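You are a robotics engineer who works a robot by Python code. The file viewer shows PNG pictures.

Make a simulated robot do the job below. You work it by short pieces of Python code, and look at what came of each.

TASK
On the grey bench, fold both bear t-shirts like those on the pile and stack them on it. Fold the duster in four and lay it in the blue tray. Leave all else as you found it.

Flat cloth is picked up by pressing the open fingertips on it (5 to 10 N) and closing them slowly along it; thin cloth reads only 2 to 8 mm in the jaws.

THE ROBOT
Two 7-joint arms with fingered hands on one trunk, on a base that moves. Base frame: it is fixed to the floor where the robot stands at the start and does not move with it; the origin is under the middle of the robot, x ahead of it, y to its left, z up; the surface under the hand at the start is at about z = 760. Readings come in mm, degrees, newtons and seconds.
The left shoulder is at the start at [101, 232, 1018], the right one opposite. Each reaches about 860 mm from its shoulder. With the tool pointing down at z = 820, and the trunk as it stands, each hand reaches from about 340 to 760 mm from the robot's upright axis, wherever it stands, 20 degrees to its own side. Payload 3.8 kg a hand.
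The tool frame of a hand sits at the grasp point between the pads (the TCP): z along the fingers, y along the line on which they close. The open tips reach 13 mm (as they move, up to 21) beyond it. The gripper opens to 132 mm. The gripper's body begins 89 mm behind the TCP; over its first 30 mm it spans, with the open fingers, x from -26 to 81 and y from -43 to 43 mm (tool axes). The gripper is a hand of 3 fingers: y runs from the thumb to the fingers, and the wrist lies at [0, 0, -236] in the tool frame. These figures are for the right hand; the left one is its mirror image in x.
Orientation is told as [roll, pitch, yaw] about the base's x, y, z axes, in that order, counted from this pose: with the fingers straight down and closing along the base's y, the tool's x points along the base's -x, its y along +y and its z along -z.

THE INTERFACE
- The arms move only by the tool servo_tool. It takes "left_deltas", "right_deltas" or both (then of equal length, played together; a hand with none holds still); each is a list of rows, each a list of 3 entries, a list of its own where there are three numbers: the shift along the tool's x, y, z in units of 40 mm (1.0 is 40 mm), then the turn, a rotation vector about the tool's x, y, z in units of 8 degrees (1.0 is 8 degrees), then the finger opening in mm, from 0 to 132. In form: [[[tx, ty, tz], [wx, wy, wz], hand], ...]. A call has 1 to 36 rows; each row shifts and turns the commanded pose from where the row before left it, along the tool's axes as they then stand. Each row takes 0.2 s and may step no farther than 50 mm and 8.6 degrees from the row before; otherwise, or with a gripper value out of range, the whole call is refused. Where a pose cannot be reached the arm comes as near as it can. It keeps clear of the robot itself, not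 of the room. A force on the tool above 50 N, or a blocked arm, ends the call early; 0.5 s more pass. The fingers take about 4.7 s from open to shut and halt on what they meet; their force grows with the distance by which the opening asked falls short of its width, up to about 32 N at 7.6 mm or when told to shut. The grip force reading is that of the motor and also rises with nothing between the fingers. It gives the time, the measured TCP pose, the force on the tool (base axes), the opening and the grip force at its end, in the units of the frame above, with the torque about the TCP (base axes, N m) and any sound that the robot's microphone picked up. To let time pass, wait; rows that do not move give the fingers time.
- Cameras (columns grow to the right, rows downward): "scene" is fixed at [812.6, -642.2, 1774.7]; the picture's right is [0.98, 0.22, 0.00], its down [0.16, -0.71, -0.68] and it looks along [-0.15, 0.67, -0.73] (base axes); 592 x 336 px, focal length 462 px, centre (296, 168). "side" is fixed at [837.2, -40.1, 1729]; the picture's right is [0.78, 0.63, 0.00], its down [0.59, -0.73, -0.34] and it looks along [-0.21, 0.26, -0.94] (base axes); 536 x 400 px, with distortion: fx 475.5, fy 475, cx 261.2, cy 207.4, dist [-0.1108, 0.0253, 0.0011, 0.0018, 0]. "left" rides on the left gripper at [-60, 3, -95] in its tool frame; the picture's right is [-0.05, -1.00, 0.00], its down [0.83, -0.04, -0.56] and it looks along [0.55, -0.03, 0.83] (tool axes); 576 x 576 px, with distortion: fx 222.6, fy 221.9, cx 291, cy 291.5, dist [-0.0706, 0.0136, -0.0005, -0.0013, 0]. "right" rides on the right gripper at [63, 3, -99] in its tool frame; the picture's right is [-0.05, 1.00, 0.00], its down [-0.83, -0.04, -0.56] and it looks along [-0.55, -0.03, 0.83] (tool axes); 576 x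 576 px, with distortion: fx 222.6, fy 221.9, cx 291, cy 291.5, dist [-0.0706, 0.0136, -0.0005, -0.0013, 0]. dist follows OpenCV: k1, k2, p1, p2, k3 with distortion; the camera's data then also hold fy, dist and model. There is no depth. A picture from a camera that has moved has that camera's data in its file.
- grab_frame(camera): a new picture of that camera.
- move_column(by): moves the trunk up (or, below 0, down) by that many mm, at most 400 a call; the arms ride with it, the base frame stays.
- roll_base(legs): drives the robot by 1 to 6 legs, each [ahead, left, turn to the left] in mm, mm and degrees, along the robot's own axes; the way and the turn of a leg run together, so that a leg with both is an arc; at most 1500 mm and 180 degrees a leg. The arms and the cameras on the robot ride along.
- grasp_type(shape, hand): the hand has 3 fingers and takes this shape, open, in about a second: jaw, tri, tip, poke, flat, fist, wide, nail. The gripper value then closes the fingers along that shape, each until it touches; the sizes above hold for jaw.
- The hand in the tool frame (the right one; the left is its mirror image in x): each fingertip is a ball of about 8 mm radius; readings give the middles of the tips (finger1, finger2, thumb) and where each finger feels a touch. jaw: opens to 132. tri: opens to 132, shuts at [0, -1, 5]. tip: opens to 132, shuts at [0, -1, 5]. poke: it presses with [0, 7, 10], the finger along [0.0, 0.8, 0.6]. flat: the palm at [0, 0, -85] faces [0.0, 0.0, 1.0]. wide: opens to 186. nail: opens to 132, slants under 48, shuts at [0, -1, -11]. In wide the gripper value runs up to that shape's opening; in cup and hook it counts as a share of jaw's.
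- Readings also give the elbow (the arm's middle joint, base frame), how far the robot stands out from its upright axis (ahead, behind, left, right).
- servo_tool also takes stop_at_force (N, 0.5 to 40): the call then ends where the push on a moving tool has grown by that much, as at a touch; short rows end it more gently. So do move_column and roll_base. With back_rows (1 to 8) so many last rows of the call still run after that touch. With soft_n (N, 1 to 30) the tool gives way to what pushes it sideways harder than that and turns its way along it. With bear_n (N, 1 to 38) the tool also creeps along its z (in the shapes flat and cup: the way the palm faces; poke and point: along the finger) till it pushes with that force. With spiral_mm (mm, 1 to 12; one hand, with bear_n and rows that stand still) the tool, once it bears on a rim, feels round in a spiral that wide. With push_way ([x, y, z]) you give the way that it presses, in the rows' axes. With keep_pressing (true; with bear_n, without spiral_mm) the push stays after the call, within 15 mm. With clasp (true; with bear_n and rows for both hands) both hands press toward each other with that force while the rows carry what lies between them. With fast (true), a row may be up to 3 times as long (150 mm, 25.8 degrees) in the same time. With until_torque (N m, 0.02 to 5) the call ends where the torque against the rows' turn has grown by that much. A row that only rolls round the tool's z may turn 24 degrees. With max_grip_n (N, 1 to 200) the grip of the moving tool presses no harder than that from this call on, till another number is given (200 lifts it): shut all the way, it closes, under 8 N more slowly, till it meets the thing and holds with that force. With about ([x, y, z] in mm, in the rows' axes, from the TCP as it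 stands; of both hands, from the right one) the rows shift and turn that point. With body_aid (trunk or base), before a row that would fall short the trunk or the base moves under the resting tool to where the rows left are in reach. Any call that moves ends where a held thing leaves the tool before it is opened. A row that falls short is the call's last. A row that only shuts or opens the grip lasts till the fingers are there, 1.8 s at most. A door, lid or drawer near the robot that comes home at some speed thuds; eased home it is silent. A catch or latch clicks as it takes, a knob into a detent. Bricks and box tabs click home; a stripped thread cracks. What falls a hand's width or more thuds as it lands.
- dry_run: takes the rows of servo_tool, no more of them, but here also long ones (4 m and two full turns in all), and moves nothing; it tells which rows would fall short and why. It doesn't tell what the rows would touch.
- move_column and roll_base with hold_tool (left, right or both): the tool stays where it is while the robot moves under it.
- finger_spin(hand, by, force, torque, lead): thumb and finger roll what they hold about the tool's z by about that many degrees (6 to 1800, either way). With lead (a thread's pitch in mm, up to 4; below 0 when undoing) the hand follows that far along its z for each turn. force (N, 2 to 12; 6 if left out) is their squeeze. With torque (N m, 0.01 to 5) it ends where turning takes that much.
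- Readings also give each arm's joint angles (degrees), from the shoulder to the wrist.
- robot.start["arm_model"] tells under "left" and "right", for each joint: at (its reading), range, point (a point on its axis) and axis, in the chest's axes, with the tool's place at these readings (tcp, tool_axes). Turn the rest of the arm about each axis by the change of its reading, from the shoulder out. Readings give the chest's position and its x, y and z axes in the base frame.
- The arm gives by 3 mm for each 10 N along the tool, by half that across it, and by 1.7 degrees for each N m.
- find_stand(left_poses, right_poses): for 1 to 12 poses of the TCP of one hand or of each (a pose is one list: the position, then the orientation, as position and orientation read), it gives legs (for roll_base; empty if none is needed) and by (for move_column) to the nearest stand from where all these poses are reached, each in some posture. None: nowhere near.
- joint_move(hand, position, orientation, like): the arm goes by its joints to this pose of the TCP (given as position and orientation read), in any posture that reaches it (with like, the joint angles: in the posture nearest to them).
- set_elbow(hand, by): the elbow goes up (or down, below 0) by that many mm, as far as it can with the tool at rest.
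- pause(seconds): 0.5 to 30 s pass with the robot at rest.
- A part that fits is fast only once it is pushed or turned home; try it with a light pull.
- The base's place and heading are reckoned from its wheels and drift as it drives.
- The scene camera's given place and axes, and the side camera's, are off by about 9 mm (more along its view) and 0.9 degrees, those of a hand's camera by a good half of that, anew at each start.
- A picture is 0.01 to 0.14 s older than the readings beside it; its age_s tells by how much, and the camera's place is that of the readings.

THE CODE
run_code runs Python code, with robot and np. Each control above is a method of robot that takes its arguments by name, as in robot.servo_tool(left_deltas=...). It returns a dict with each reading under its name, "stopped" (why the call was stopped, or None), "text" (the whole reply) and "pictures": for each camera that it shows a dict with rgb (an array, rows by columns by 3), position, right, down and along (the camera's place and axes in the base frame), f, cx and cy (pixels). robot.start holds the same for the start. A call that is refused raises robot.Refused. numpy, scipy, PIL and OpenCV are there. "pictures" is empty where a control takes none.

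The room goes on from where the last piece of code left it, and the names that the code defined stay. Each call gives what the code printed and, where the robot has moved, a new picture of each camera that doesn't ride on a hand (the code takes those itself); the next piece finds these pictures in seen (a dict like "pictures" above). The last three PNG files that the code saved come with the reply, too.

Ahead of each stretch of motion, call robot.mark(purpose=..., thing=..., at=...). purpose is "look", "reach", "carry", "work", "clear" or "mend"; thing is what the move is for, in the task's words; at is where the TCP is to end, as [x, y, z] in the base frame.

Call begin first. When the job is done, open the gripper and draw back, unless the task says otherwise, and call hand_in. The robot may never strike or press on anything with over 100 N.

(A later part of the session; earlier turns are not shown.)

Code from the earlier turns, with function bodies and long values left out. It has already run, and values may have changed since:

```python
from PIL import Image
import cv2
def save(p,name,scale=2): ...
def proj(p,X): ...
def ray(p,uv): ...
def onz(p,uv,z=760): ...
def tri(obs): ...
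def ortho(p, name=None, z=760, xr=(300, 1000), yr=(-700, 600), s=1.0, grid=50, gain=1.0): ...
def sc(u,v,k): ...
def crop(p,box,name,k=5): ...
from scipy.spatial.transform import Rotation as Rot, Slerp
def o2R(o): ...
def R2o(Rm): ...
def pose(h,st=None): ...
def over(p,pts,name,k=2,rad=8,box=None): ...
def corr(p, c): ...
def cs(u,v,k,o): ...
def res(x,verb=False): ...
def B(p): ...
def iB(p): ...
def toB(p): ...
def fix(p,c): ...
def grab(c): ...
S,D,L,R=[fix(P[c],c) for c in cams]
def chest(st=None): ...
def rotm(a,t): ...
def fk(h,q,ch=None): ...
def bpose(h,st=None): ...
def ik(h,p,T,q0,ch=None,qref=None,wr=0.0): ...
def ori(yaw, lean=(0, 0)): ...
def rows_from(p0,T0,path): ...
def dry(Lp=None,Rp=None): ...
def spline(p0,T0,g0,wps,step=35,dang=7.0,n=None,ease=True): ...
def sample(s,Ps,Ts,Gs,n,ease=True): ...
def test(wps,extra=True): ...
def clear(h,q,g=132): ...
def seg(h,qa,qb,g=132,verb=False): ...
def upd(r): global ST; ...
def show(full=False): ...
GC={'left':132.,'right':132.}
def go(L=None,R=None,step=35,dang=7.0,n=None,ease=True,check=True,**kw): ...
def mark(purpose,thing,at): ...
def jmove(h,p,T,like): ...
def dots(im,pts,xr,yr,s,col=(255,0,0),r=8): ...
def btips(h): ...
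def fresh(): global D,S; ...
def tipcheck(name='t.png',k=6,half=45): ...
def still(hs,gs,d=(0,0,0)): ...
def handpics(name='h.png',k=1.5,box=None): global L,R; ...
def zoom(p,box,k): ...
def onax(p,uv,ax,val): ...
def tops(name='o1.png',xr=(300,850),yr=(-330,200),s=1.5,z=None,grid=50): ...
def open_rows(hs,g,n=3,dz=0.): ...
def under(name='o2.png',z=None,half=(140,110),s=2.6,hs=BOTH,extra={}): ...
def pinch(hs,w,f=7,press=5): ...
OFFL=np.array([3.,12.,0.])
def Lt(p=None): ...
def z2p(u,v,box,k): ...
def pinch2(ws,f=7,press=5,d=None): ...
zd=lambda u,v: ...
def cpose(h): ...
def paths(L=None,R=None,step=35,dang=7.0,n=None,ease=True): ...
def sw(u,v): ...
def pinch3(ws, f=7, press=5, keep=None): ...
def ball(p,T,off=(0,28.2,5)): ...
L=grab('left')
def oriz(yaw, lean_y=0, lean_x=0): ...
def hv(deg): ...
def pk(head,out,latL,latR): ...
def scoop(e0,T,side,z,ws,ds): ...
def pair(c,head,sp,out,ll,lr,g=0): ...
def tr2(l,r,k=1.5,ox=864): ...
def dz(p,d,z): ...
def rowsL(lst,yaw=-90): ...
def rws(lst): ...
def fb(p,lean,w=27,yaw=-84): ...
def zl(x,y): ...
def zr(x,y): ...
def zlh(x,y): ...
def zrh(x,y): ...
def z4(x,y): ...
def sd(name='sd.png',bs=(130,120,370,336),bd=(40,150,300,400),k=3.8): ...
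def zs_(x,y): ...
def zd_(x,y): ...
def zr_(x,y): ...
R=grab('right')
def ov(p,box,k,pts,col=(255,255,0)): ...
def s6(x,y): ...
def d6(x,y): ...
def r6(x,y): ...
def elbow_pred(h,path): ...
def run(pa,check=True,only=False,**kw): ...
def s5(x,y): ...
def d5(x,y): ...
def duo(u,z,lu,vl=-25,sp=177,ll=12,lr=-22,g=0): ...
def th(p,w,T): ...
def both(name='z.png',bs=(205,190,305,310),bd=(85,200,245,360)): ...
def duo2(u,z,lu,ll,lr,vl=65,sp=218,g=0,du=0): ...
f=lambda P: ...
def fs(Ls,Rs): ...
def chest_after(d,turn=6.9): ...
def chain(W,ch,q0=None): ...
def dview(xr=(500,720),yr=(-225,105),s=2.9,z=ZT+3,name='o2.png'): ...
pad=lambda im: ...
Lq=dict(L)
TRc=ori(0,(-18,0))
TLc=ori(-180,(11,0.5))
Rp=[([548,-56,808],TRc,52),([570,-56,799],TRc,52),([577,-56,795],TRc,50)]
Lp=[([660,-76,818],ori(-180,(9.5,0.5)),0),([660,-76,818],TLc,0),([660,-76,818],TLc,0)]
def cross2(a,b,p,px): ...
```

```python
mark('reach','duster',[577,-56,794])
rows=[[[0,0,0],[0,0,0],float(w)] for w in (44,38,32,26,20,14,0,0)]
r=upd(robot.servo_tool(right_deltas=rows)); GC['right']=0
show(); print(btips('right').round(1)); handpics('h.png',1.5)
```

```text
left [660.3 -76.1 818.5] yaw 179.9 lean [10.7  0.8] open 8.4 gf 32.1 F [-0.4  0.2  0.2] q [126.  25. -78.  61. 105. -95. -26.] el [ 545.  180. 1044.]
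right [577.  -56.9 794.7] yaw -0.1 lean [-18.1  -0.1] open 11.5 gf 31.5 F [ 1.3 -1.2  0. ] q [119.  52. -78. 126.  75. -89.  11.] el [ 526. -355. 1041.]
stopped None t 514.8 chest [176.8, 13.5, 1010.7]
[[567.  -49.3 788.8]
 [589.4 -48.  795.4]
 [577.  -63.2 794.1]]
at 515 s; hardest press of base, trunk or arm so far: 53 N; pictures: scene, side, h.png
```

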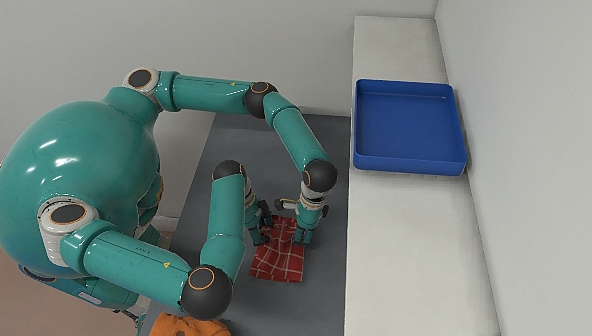

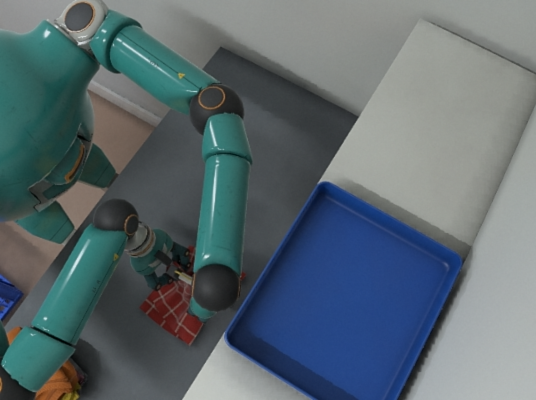

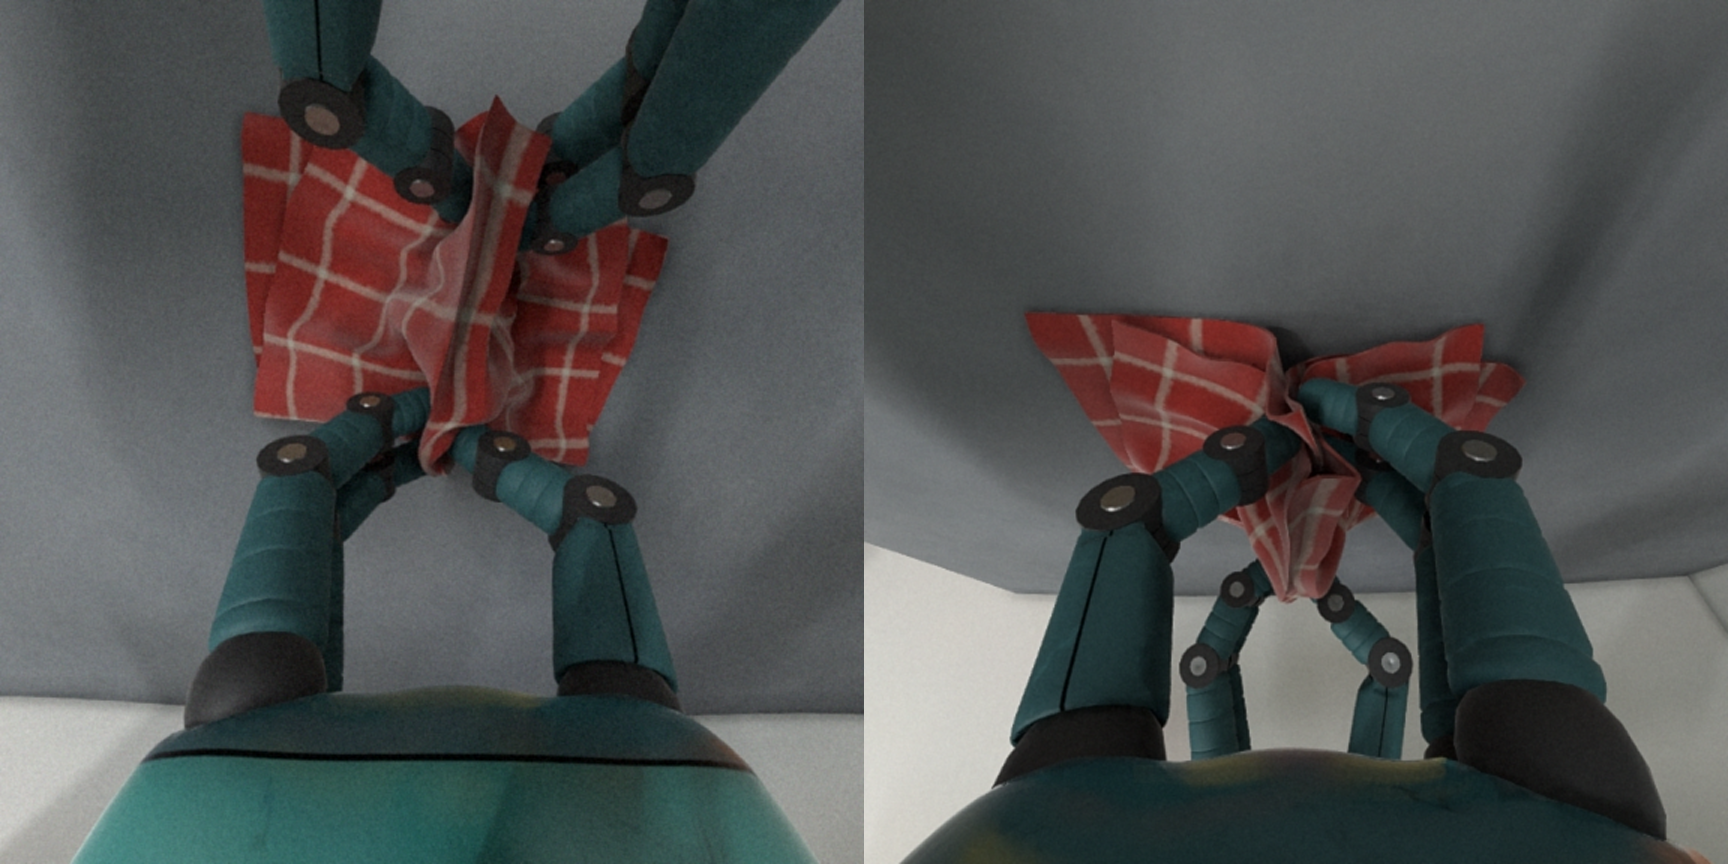

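```python
W=[pair([616,-59,845],-90,88,0,10,14),pair([606,-54,900],-80,88,3,9,13),pair([600,-45,965],-60,88,10,8,13)]
go(L=[w[0] for w in W],R=[w[1] for w in W],step=18,dang=5,only=True)
mark('work','duster',W[-1][1][0])
r=go(L=[w[0] for w in W],R=[w[1] for w in W],step=18,dang=5)
show(); handpics('h.png',1.5); fresh(); both(bs=(225,130,335,260),bd=(95,190,255,350))
```

```text
dry ok 13 rows
left [634.7 -34.9 965. ] yaw -149.1 lean [ 2.3 12.6] open 8.3 gf 31.8 F [-0.4 -0.2  0.4] q [135.  46. -72.  84. 113. -91.  13.] el [ 527.  283. 1124.]
right [562.1 -66.4 964.6] yaw 28.9 lean [-16.3   2.1] open 9.4 gf 32.1 F [ 1.7 -0.6 -0.5] q [ 137.   56.  -67.  118.  101. -101.  -26.] el [ 502. -352. 1141.]
stopped None t 517.9 chest [177.1, 13.4, 1010.8]
at 519 s; hardest press of base, trunk or arm so far: 53 N; pictures: scene, side, h.png, z.png
```

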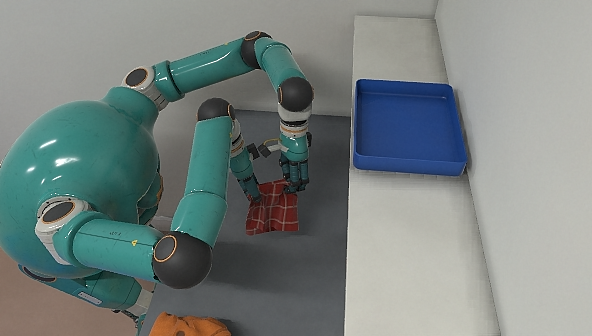

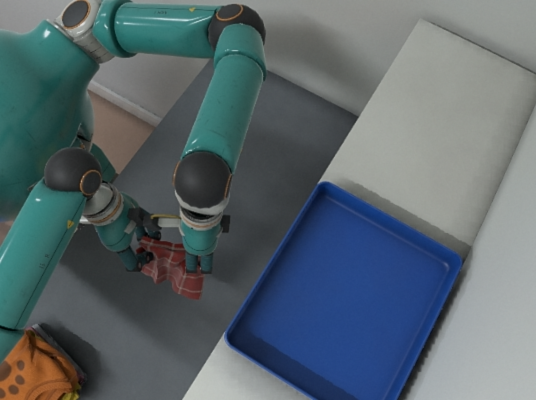

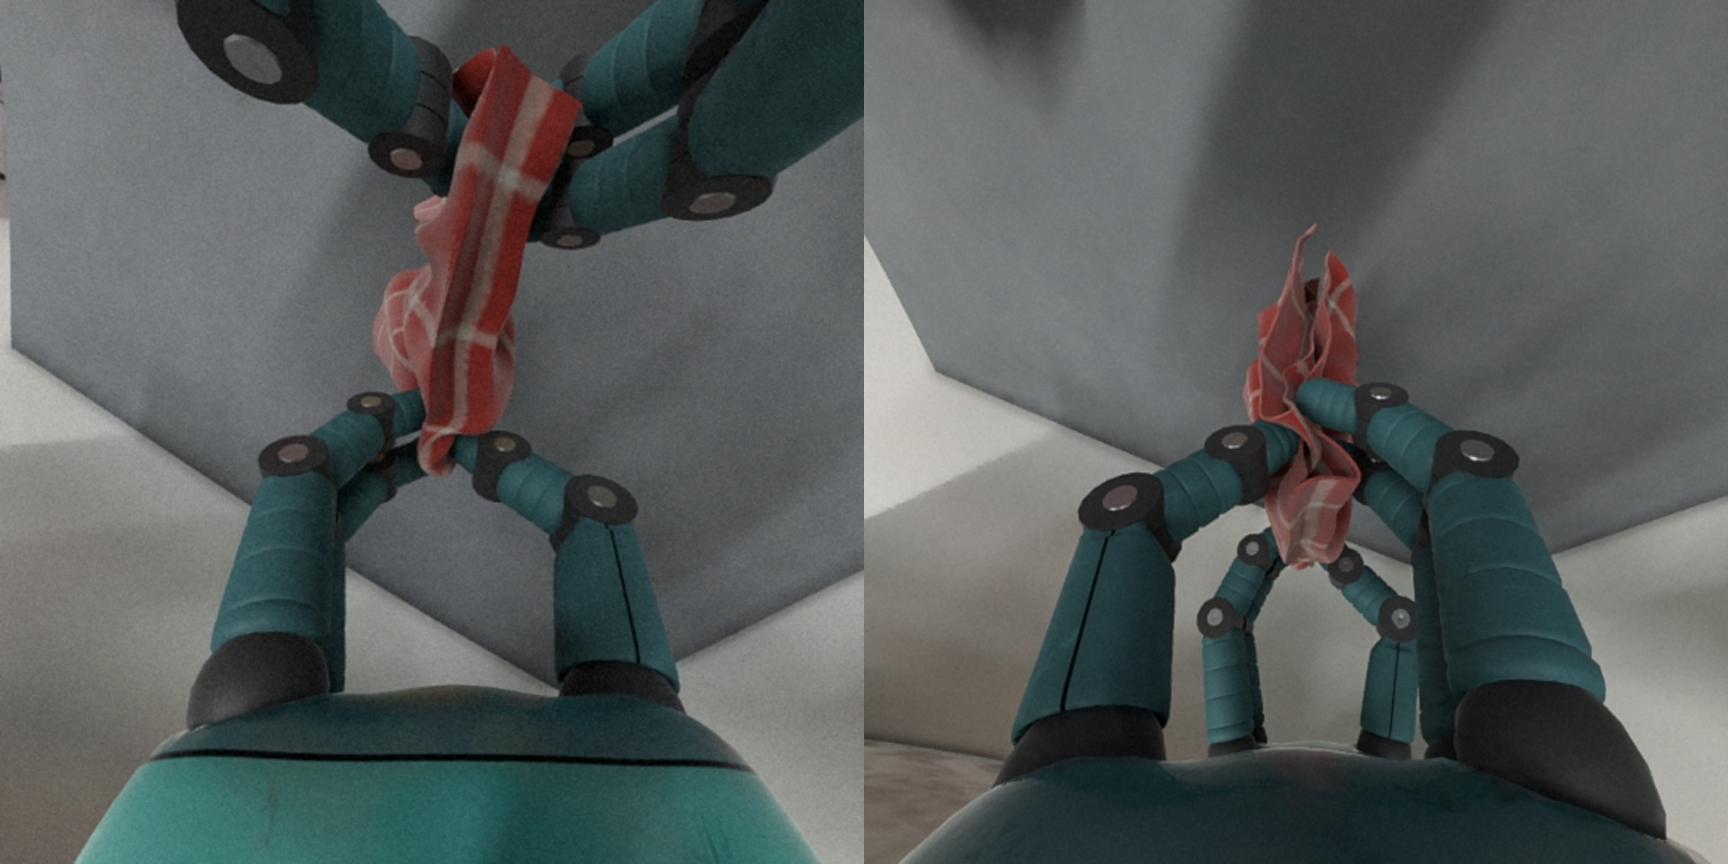

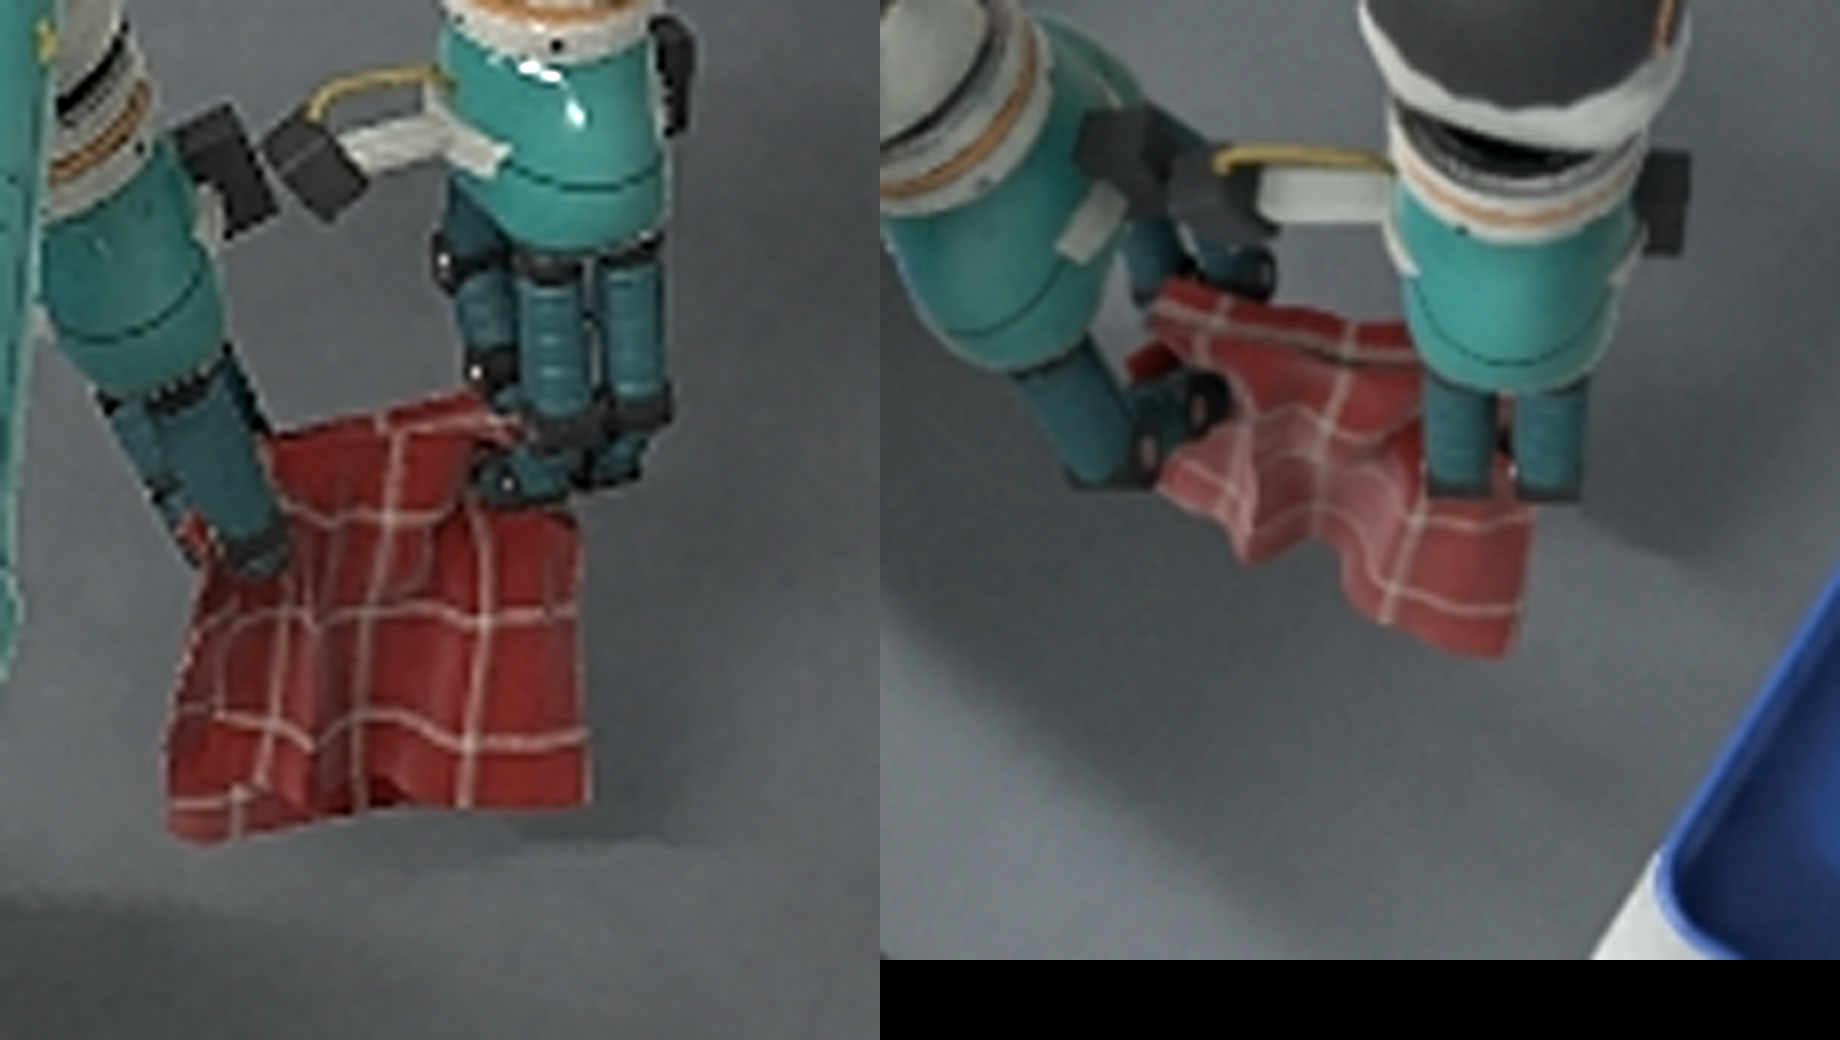

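```python
show()
```

```text
left [634.7 -34.9 965. ] yaw -149.1 lean [ 2.3 12.6] open 8.3 gf 31.8 F [-0.4 -0.2  0.4] q [135.  46. -72.  84. 113. -91.  13.] el [ 527.  283. 1124.]
right [562.1 -66.4 964.6] yaw 28.9 lean [-16.3   2.1] open 9.4 gf 32.1 F [ 1.7 -0.6 -0.5] q [ 137.   56.  -67.  118.  101. -101.  -26.] el [ 502. -352. 1141.]
stopped None t 517.9 chest [177.1, 13.4, 1010.8]
at 519 s; hardest press of base, trunk or arm so far: 53 N; pictures: none, as the robot has not moved
```

```python
fresh()
Image.fromarray(np.hstack([cv2.resize(np.asarray(S['rgb']).astype(np.uint8),None,fx=1.7,fy=1.7,interpolation=cv2.INTER_CUBIC)[:571],np.pad(cv2.resize(np.asarray(D['rgb']).astype(np.uint8),None,fx=1.42,fy=1.42,interpolation=cv2.INTER_CUBIC),((0,3),(0,0),(0,0)))[:571]])).save('a.png')
handpics('h.png',1.5)
```

```text
at 519 s; hardest press of base, trunk or arm so far: 53 N; pictures: a.png, h.png
```

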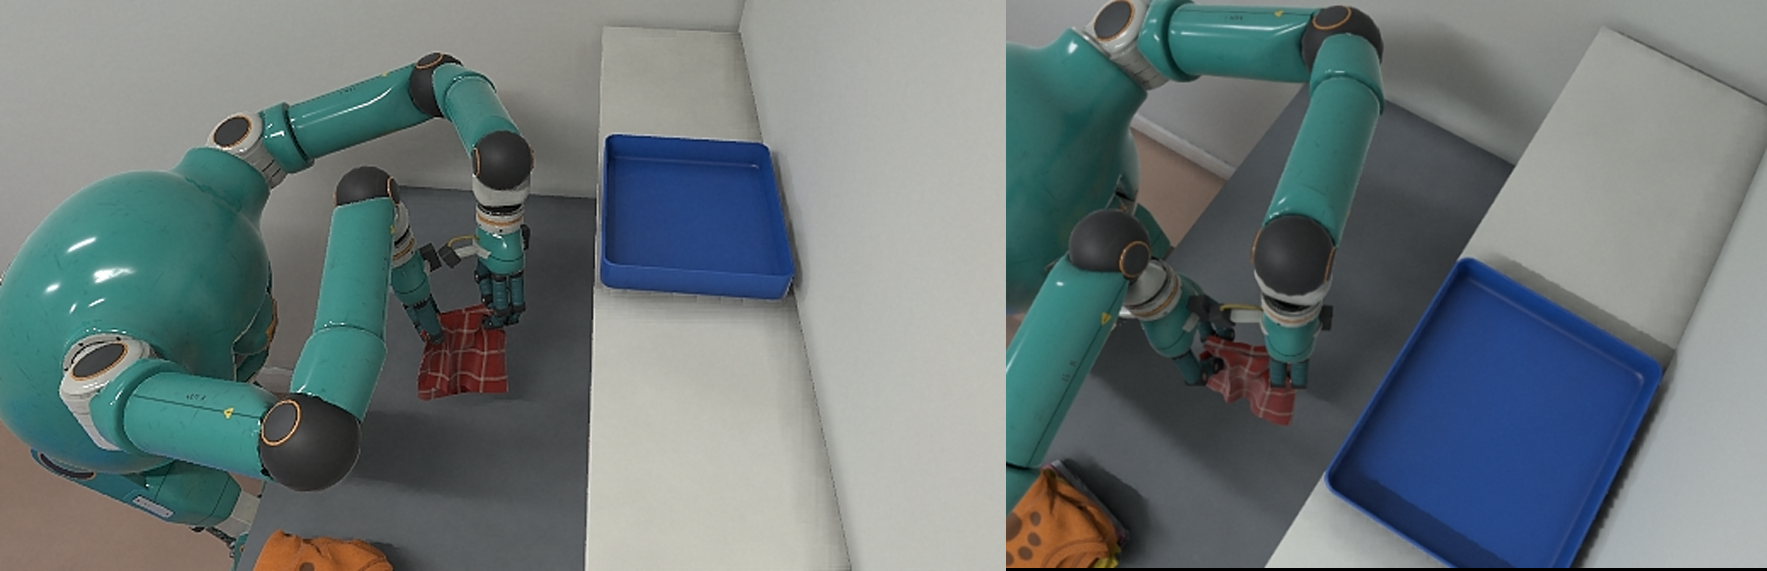

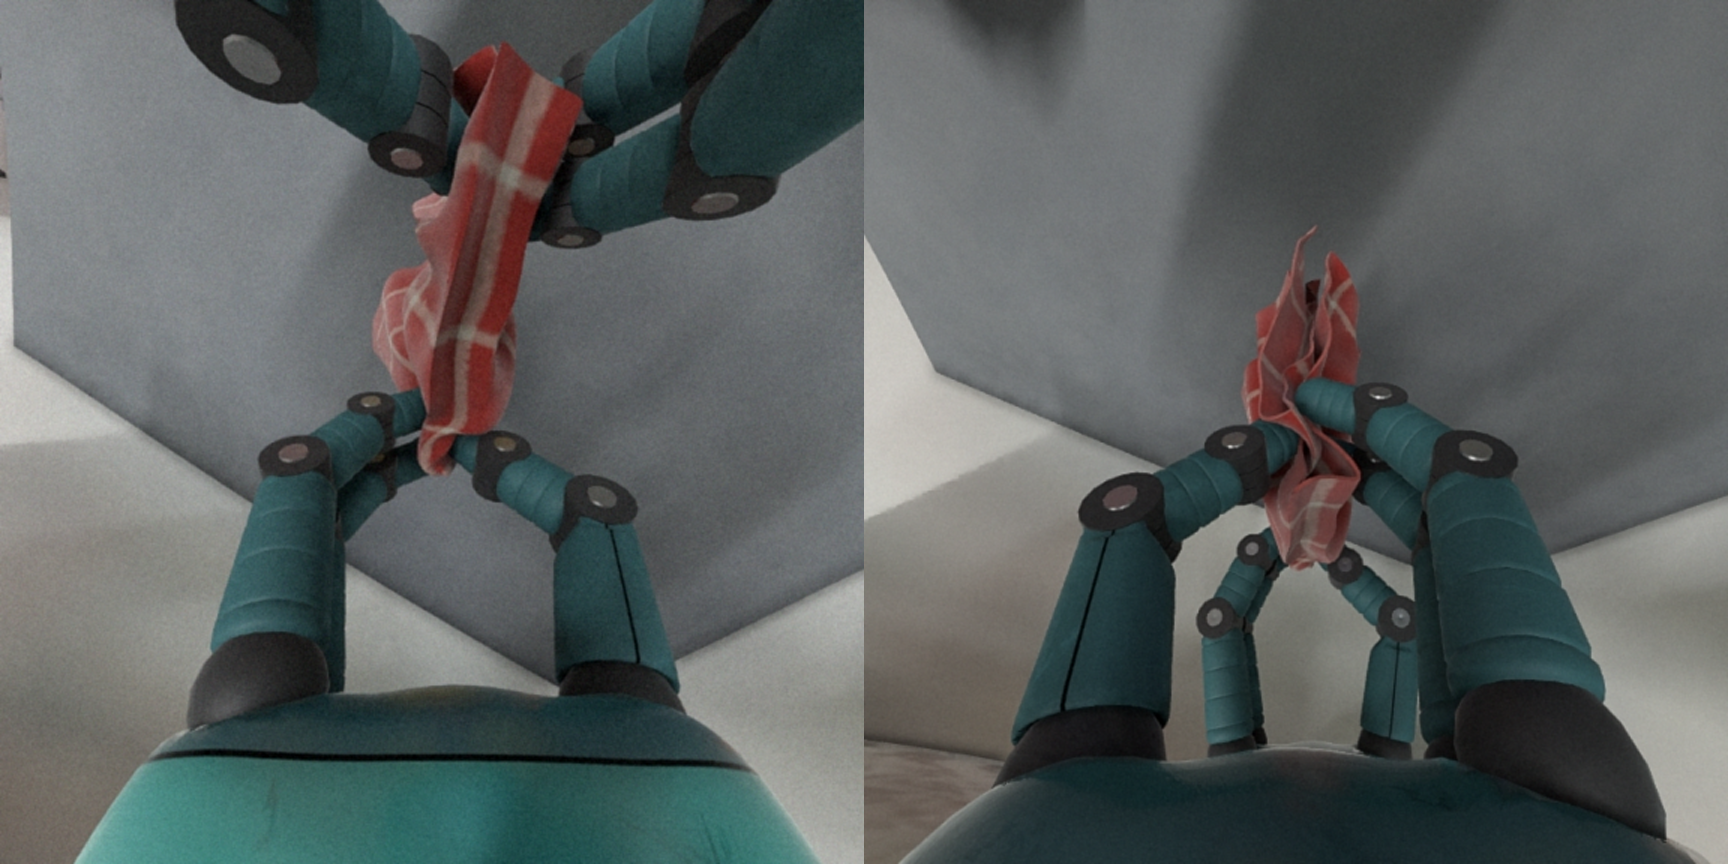

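```python
def Fm(head,out): return Rot.from_euler('z',head,degrees=True).as_matrix()@Rot.from_euler('y',-out,degrees=True).as_matrix()
c0=np.array([600,-45,965.]);F0=Fm(-60,10)
PL0,TL0=cpose('left');PR0,TR0=cpose('right')
print(PL0,PR0)
rl=F0.T@(PL0+np.array(OFFL)-c0); rr=F0.T@(PR0-c0); RL=F0.T@TL0; RR=F0.T@TR0
print(rl,rr)
def rigid(c,head,out,g=0,spread=0):
    F=Fm(head,out);c=np.array(c,float);e=F[:,1]*spread/2
    return (c+F@rl+e-np.array(OFFL),F@RL,g),(c+F@rr-e,F@RR,g)
W=[([620,-40,1050],-45,20),([640,-15,1180],-10,40),([700,-6,1265],0,52),([790,-6,1290],0,58),([880,-6,1275],0,64)]
Ls=[rigid(*w)[0] for w in W];Rs=[rigid(*w)[1] for w in W]
for (a,b) in zip(Ls,Rs):
    print(a[0].round(),(a[0]-236*a[1][:,2]).round(),b[0].round(),(b[0]-236*b[1][:,2]).round())
pa=paths(Ls,Rs,step=30,dang=6)
print(len(pa['left']), elbow_pred('left',pa['left'])[...,1].max())
print(dry(pa['left'],pa['right']))
```

```text
[634.70367448 -34.90409145 965.        ] [562.09287447 -66.40903903 964.6       ]
[-0.27946962 43.70029419  0.04927803] [ -0.47597914 -43.53305321  -0.32224268]
[ 648.  -21. 1050.] [ 616.   59. 1270.] [ 589.  -71. 1050.] [ 495.  -52. 1265.]
[ 644.   16. 1180.] [ 503.   75. 1359.] [ 632.  -58. 1179.] [ 477.  -84. 1355.]
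[ 697.   26. 1265.] [ 513.   60. 1409.] [ 700.  -50. 1264.] [ 518. -103. 1405.]
[ 787.   26. 1290.] [ 589.   60. 1414.] [ 790.  -50. 1289.] [ 595. -103. 1411.]
[ 877.   26. 1275.] [ 667.   60. 1378.] [ 880.  -50. 1274.] [ 673. -103. 1375.]
23 344.1785927342937
every row is in reach
at 519 s; hardest press of base, trunk or arm so far: 53 N; pictures: scene, side
```

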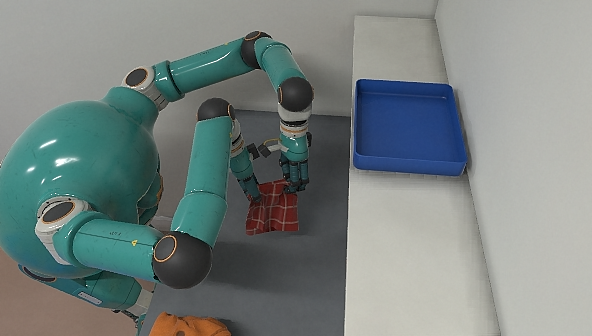

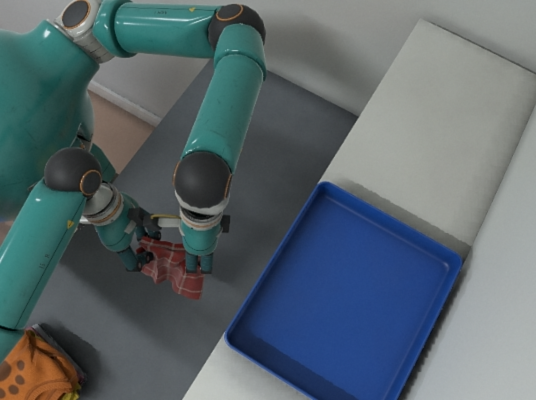

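```python
W=[([620,-40,1050],-45,20),([640,-15,1180],-10,40),([700,-6,1265],0,51),([775,-6,1288],0,56),([845,-6,1282],0,60)]
Ls=[rigid(*w)[0] for w in W];Rs=[rigid(*w)[1] for w in W]
mark('carry','duster',[845,-6,1282])
r=go(Ls,Rs,step=28,dang=5.5)
show()
fresh()
def pics(name='a.png',bs=(300,0,520,200),bd=(160,60,500,400)):
    a1=np.clip(zoom(S,bs,4)*1.1,0,255).astype(np.uint8); a2=np.clip(zoom(D,bd,2.5)*1.1,0,255).astype(np.uint8)
    H=max(a1.shape[0],a2.shape[0]); pad=lambda im:np.pad(im,((0,H-im.shape[0]),(0,0),(0,0)))
    Image.fromarray(np.hstack([pad(a1),pad(a2)])).save(name)
handpics('h.png',1.5)
try: pics()
except Exception as e: print(e)
```

```text
left [ 840.6   23.4 1282.9] yaw -89.1 lean [-58.9   8.2] open 8.2 gf 32.2 F [-0.3 -2.6  0.7] q [154.  40. -66.  52.  68. -79.  42.] el [ 485.  236. 1217.]
right [ 845.7  -48.6 1281.5] yaw 88.4 lean [-57.6 -13. ] open 8.0 gf 31.7 F [ 0.9  1.8 -0.8] q [ 152.   43.  -62.   54.   70.  -76. -141.] el [ 487. -270. 1208.]
stopped None t 523.9 chest [177.0, 13.4, 1011.0]
at 524 s; hardest press of base, trunk or arm so far: 53 N; pictures: scene, side, h.png, a.png
```

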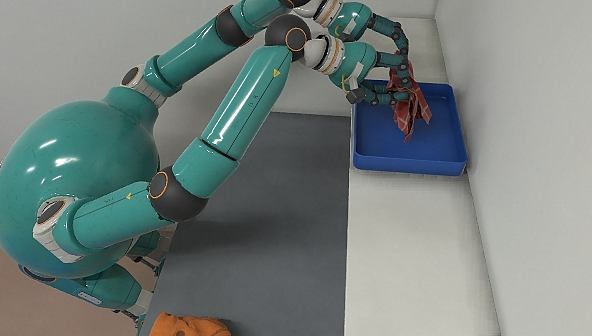

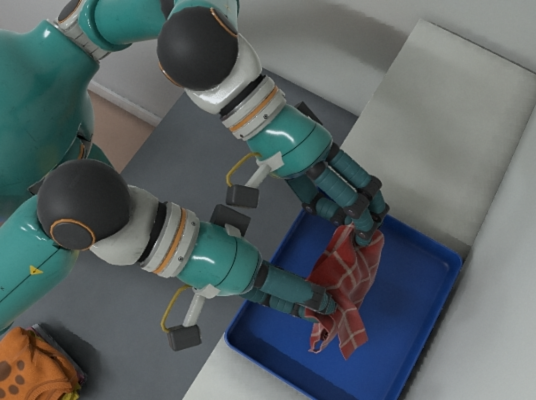

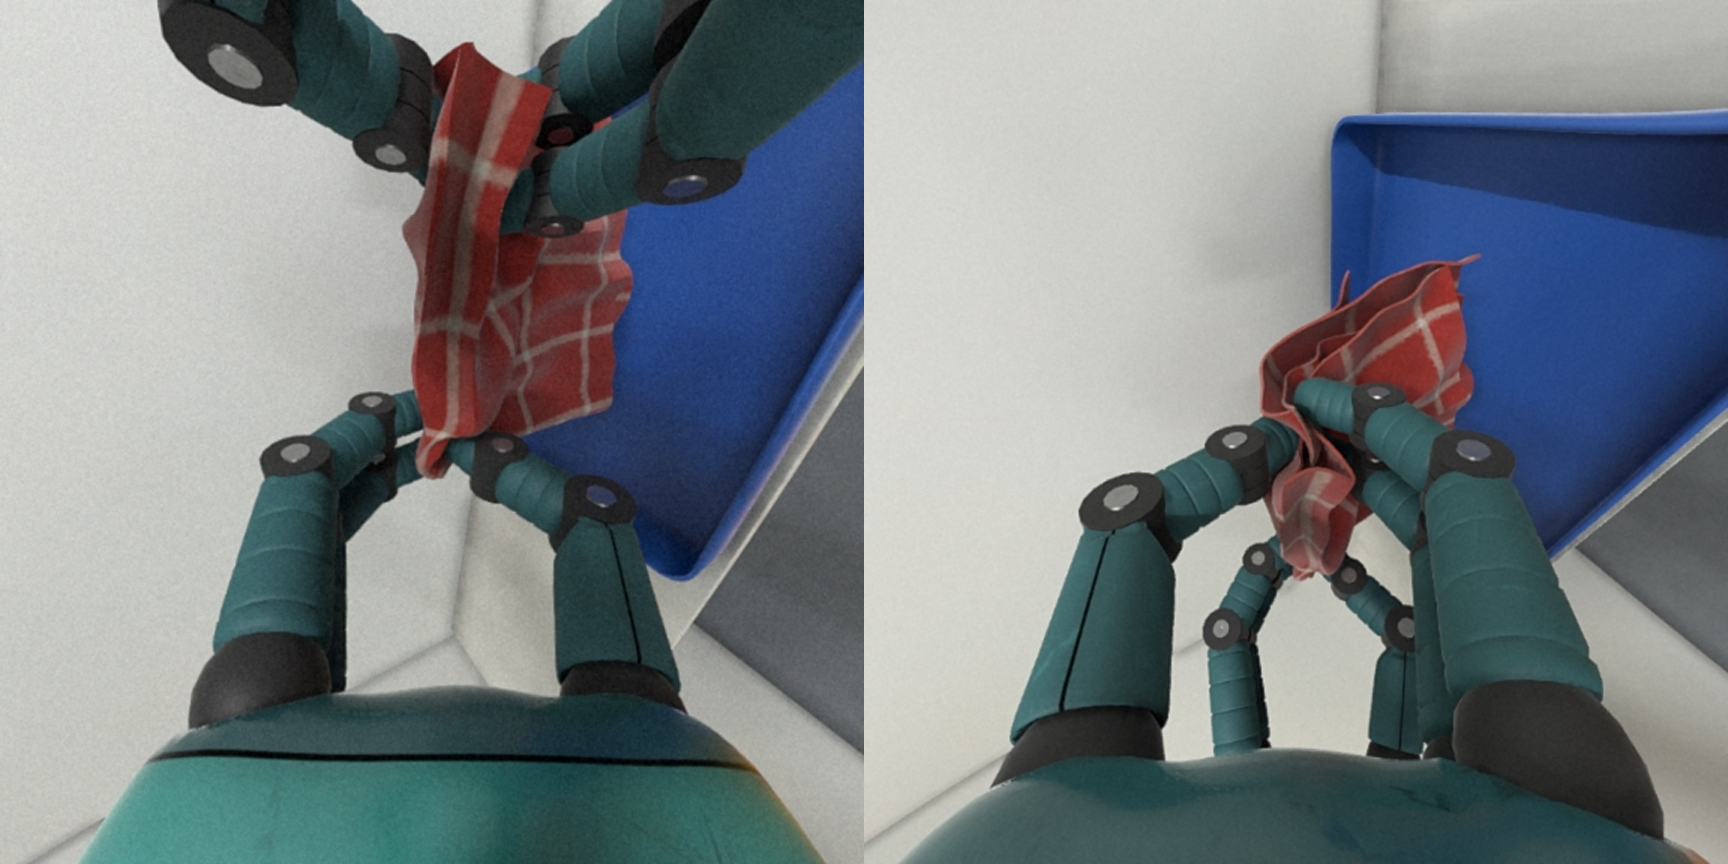

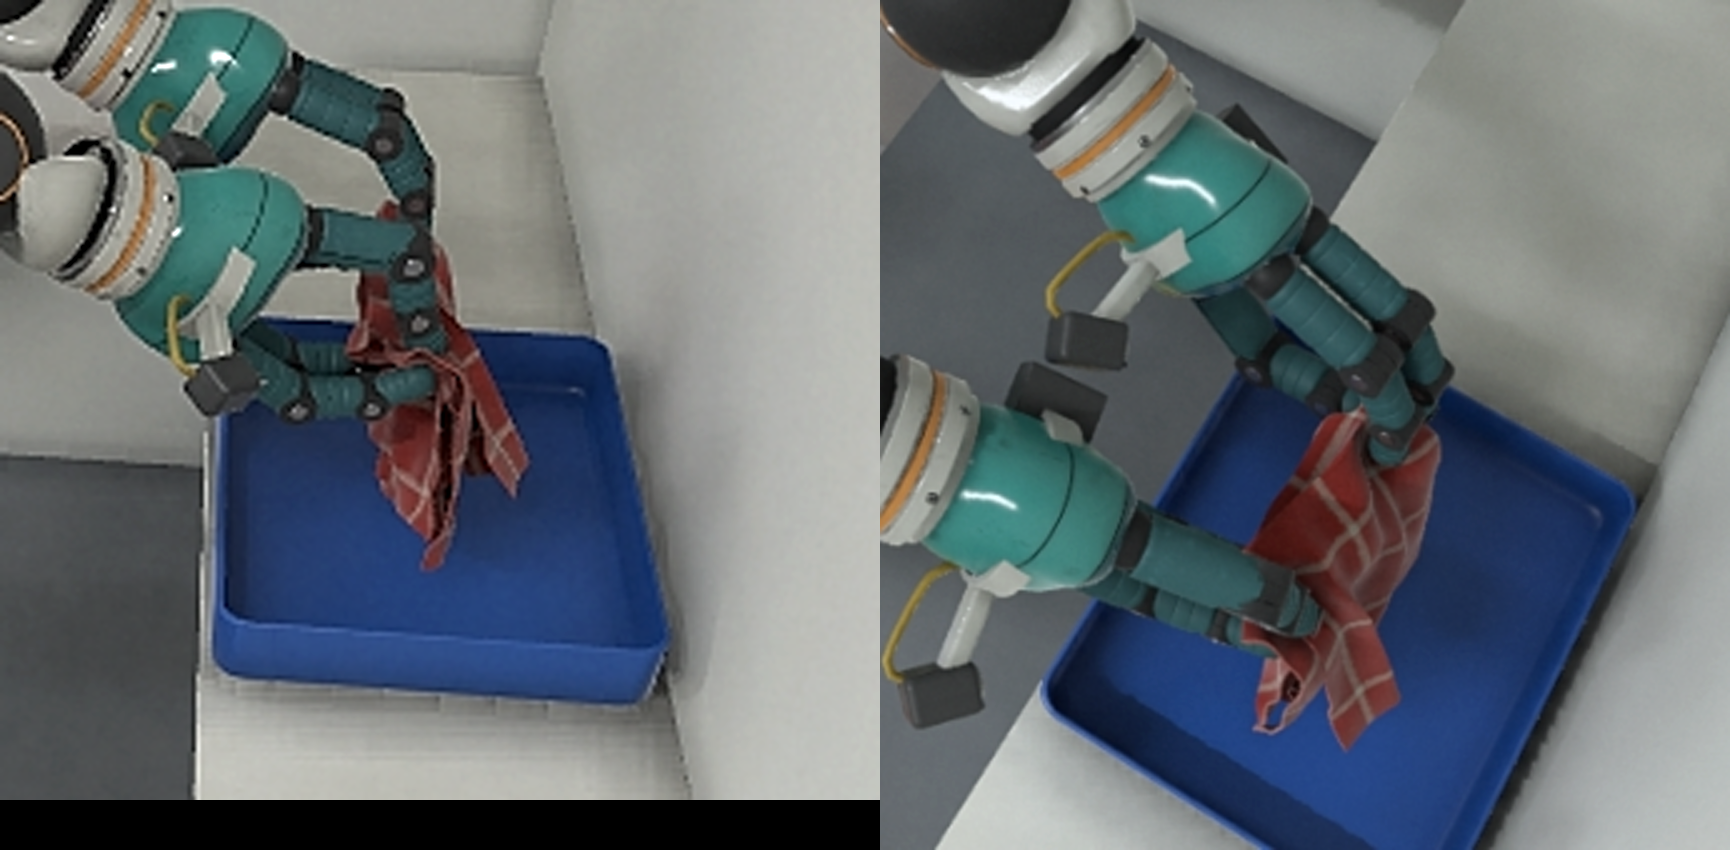

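```python
Image.fromarray(zoom(S,(370,60,470,180),9).astype(np.uint8)).save('a.png')
Image.fromarray(zoom(D,(280,200,420,380),6).astype(np.uint8)).save('b.png')
Image.fromarray(zoom(R,(230,50,500,400),3).astype(np.uint8)).save('c.png')
```

```text
at 524 s; hardest press of base, trunk or arm so far: 53 N; pictures: a.png, b.png, c.png
```

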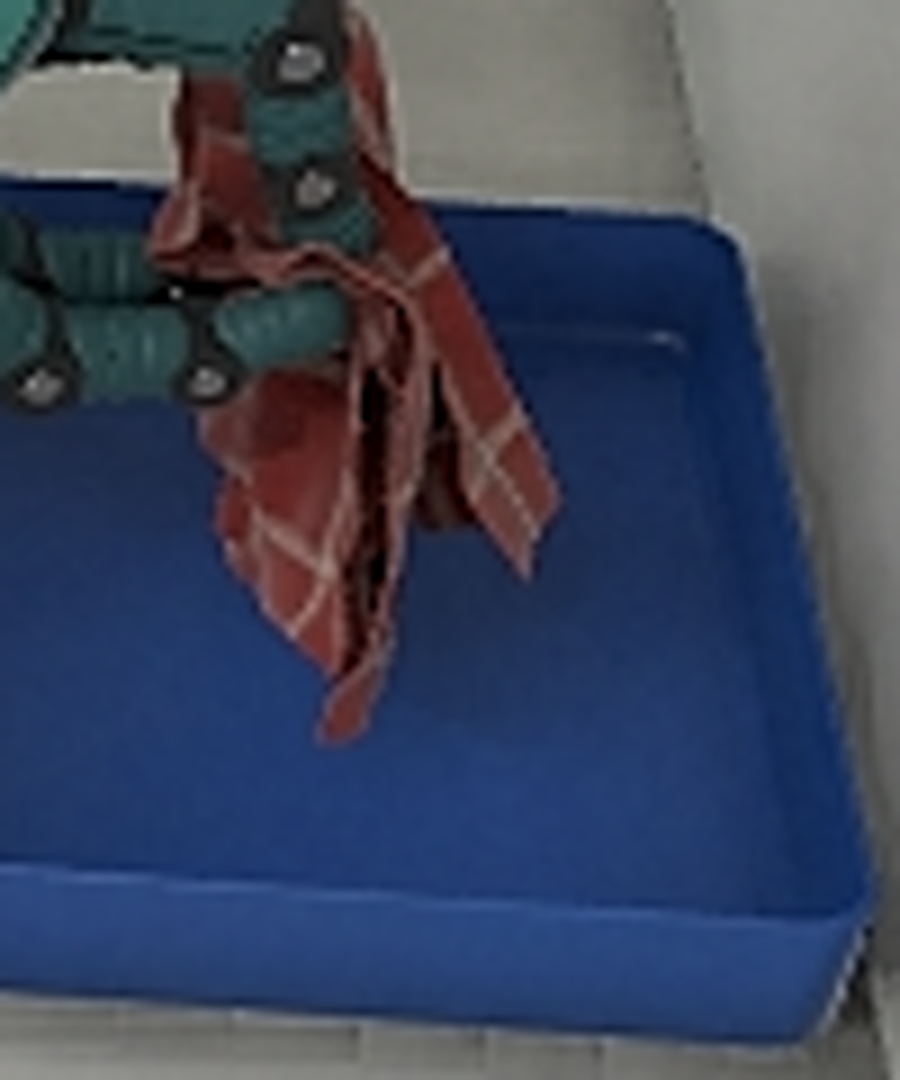

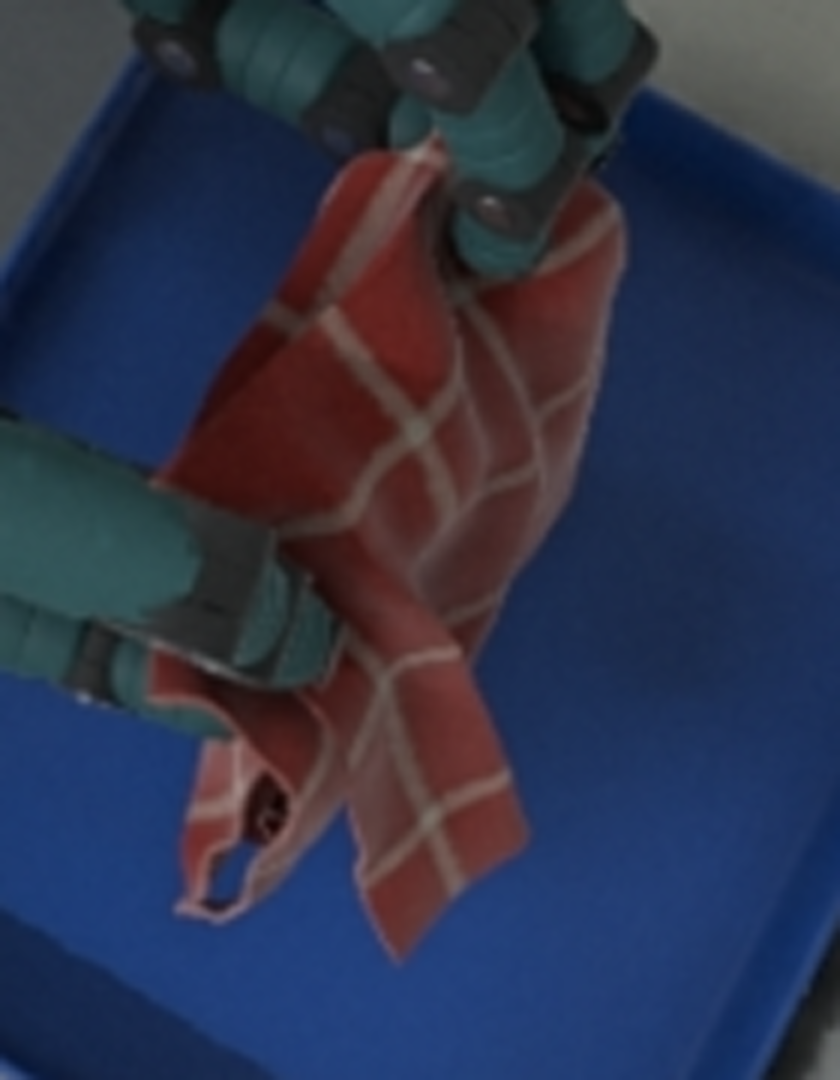

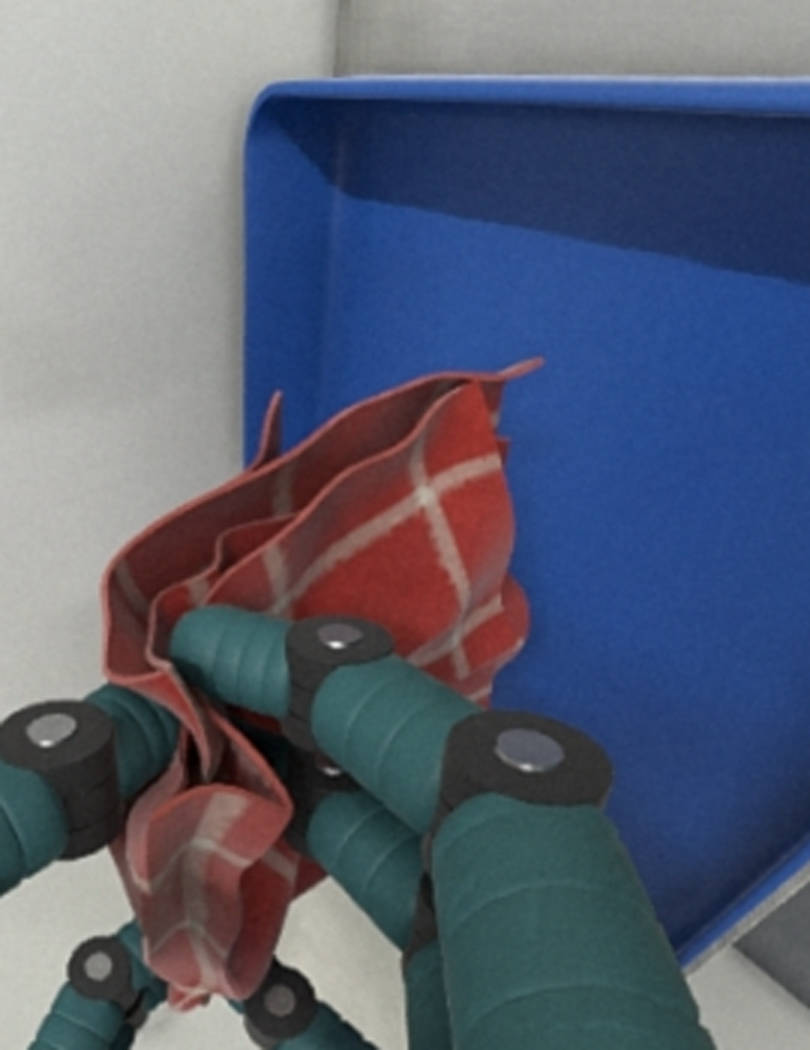

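```python
s=lambda x,y:(370+x/9,60+y/9); d=lambda x,y:(280+x/6,200+y/6); r_=lambda x,y:(230+x/3,50+y/3)
print('pos',S['position'],R['position'])
print('low corner',tri([(S,s(335,742)),(D,d(180,910)),(R,r_(542,360))]))
print('outer corner',tri([(S,s(525,578)),(D,d(400,963)),(R,r_(278,393))]))
print('R tcp proj',proj(S,bpose('right')[0]),proj(D,bpose('right')[0]))
# rim from right camera and left camera at z=1176
for uv in [(1333,200),(1332,300),(1400,114),(1600,112),(1720,113),(1560,553),(1640,480),(1720,415)]:
    print('R',uv,onz(R,((uv[0]-864)/1.5,uv[1]/1.5),1176).round())
for uv in [(700,572),(740,500),(800,395),(860,290),(650,573),(640,565)]:
    print('L',uv,(onz(L,((uv[0])/1.5,uv[1]/1.5),1176)+np.array(OFFL)).round())
# knuckles in tool frame
for nm,uv in (('R knuckle1',r_(530,750)),('R knuckle2',r_(340,635))):
    pass
print(tri([(S,(300+297/4,410/4)),(R,r_(530,750))]),tri([(S,(300+372/4,410/4)),(R,r_(340,635))]))
pR,TR=bpose('right')
for X in (tri([(S,(300+297/4,410/4)),(R,r_(530,750))])[0],tri([(S,(300+372/4,410/4)),(R,r_(340,635))])[0]): print((TR.T@(X-pR)).round(1))
print(btips('right'),btips('left'))
```

```text
pos [ 723.14685979 -722.52193608 1764.78478819] [ 771.84868542 -133.49947869 1318.28109346]
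low corner (array([ 861.8869338 ,  -84.2062476 , 1178.97169619]), [array([-0.7, -0.6]), array([1.5, 0.8]), array([ 2. , -1.6])])
outer corner (array([ 894.65864794,  -77.21540195, 1221.96719708]), [array([ 0.7, -1.4]), array([-0.2,  0.5]), array([ 3.4, -1.6])])
R tcp proj [406.01226788  84.23399989] [326.28389451 304.50980284]
R (1333, 200) [ 977.  -87. 1176.]
R (1332, 300) [ 978.  -20. 1176.]
R (1400, 114) [ 924. -128. 1176.]
R (1600, 112) [ 839. -129. 1176.]
R (1720, 113) [ 812. -128. 1176.]
R (1560, 553) [ 767.   35. 1176.]
R (1640, 480) [ 768.  -28. 1176.]
R (1720, 415) [ 767.  -62. 1176.]
L (700, 572) [ 774.   98. 1176.]
L (740, 500) [ 774.   55. 1176.]
L (800, 395) [ 773.    7. 1176.]
L (860, 290) [ 771.  -29. 1176.]
L (650, 573) [ 793.  116. 1176.]
L (640, 565) [ 800.  116. 1176.]
(array([ 793.67239198,  -78.24842307, 1262.98735415]), [array([ 0.6, -1.1]), array([ 6.3, -2.4])]) (array([ 825.51747975,  -73.76681646, 1262.71960402]), [array([ 0.3, -1.4]), array([ 4.3, -4. ])])
[ 21.5  41.7 -41.6]
[ 23.1  26.  -13.6]
[[ 846.89744782  -59.10049991 1272.75619988]
 [ 841.21404397  -36.21979565 1273.89738057]
 [ 849.31879383  -48.7233899  1286.67678433]] [[ 846.96709829   10.6785857  1287.86709637]
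 [ 849.04693157   35.26152672 1287.59634872]
 [ 837.50601274   23.76207078 1277.86908264]]
at 524 s; hardest press of base, trunk or arm so far: 53 N; pictures: none, as the robot has not moved
```

```python
def clear_front(u,z,out,g=0):
    zd=np.array([np.sin(np.radians(out)),-np.cos(np.radians(out))]); yd=np.array([-np.cos(np.radians(out)),-np.sin(np.radians(out))])
    e=max(g-5,0)/2
    pts=[(8+e,5,8),(26+e*0.85,-14,9.5),(42+e*0.55,-42,12),(28,-89,13)]
    C=[]
    for a,b in zip(pts[:-1],pts[1:]):
        for t in np.linspace(0,1,8): C.append(np.array(a)*(1-t)+np.array(b)*t)
    C.append(np.array((0,-115,46)))
    m=1e9;fl=1e9
    for y,zz,r in C:
        q=np.array([u,z])+y*yd+zz*zd
        cu=np.clip(q[0],766,772);cz=min(q[1],1176)
        m=min(m,np.hypot(q[0]-cu,q[1]-cz)-r); fl=min(fl,q[1]-r-1135)
    return round(m,1),round(fl,1)
W=[([895,-3,1268],0,66),([930,-2,1245],0,70),([912,-2,1222],0,62),([881,-2,1197],0,50),([851,-2,1174],0,40)]
for w in W: print(w,clear_front(w[0][0],w[0][2],w[2]),clear_front(w[0][0],w[0][2],w[2],26))
Ls=[rigid(*w)[0] for w in W];Rs=[rigid(*w)[1] for w in W]
pa=paths(Ls,Rs,step=12,dang=3)
print(len(pa['left']), elbow_pred('left',pa['left'])[...,1].max())
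print(dry(pa['left'],pa['right']))
print(np.array([p[0] for p in pa['right']]).round())
```

```text
([895, -3, 1268], 0, 66) (np.float64(85.5), np.float64(99.7)) (np.float64(80.4), np.float64(94.4))
([930, -2, 1245], 0, 70) (np.float64(73.3), np.float64(72.9)) (np.float64(73.3), np.float64(67.5))
([912, -2, 1222], 0, 62) (np.float64(61.1), np.float64(57.6)) (np.float64(61.1), np.float64(52.5))
([881, -2, 1197], 0, 50) (np.float64(38.0), np.float64(41.6)) (np.float64(34.1), np.float64(34.7))
([851, -2, 1174], 0, 40) (np.float64(7.4), np.float64(22.0)) (np.float64(2.6), np.float64(15.3))
21 240.34263933903412
every row is in reach
[[ 851.  -48. 1281.]
 [ 861.  -48. 1279.]
 [ 871.  -47. 1276.]
 [ 881.  -47. 1273.]
 [ 891.  -47. 1269.]
 [ 901.  -46. 1265.]
 [ 912.  -46. 1260.]
 [ 923.  -46. 1254.]
 [ 930.  -46. 1247.]
 [ 929.  -46. 1240.]
 [ 922.  -46. 1232.]
 [ 914.  -46. 1224.]
 [ 908.  -46. 1217.]
 [ 901.  -46. 1212.]
 [ 894.  -46. 1206.]
 [ 887.  -46. 1201.]
 [ 879.  -46. 1195.]
 [ 872.  -46. 1189.]
 [ 863.  -46. 1183.]
 [ 855.  -46. 1177.]
 [ 851.  -46. 1173.]]
at 526 s; hardest press of base, trunk or arm so far: 53 N; pictures: scene, side
```

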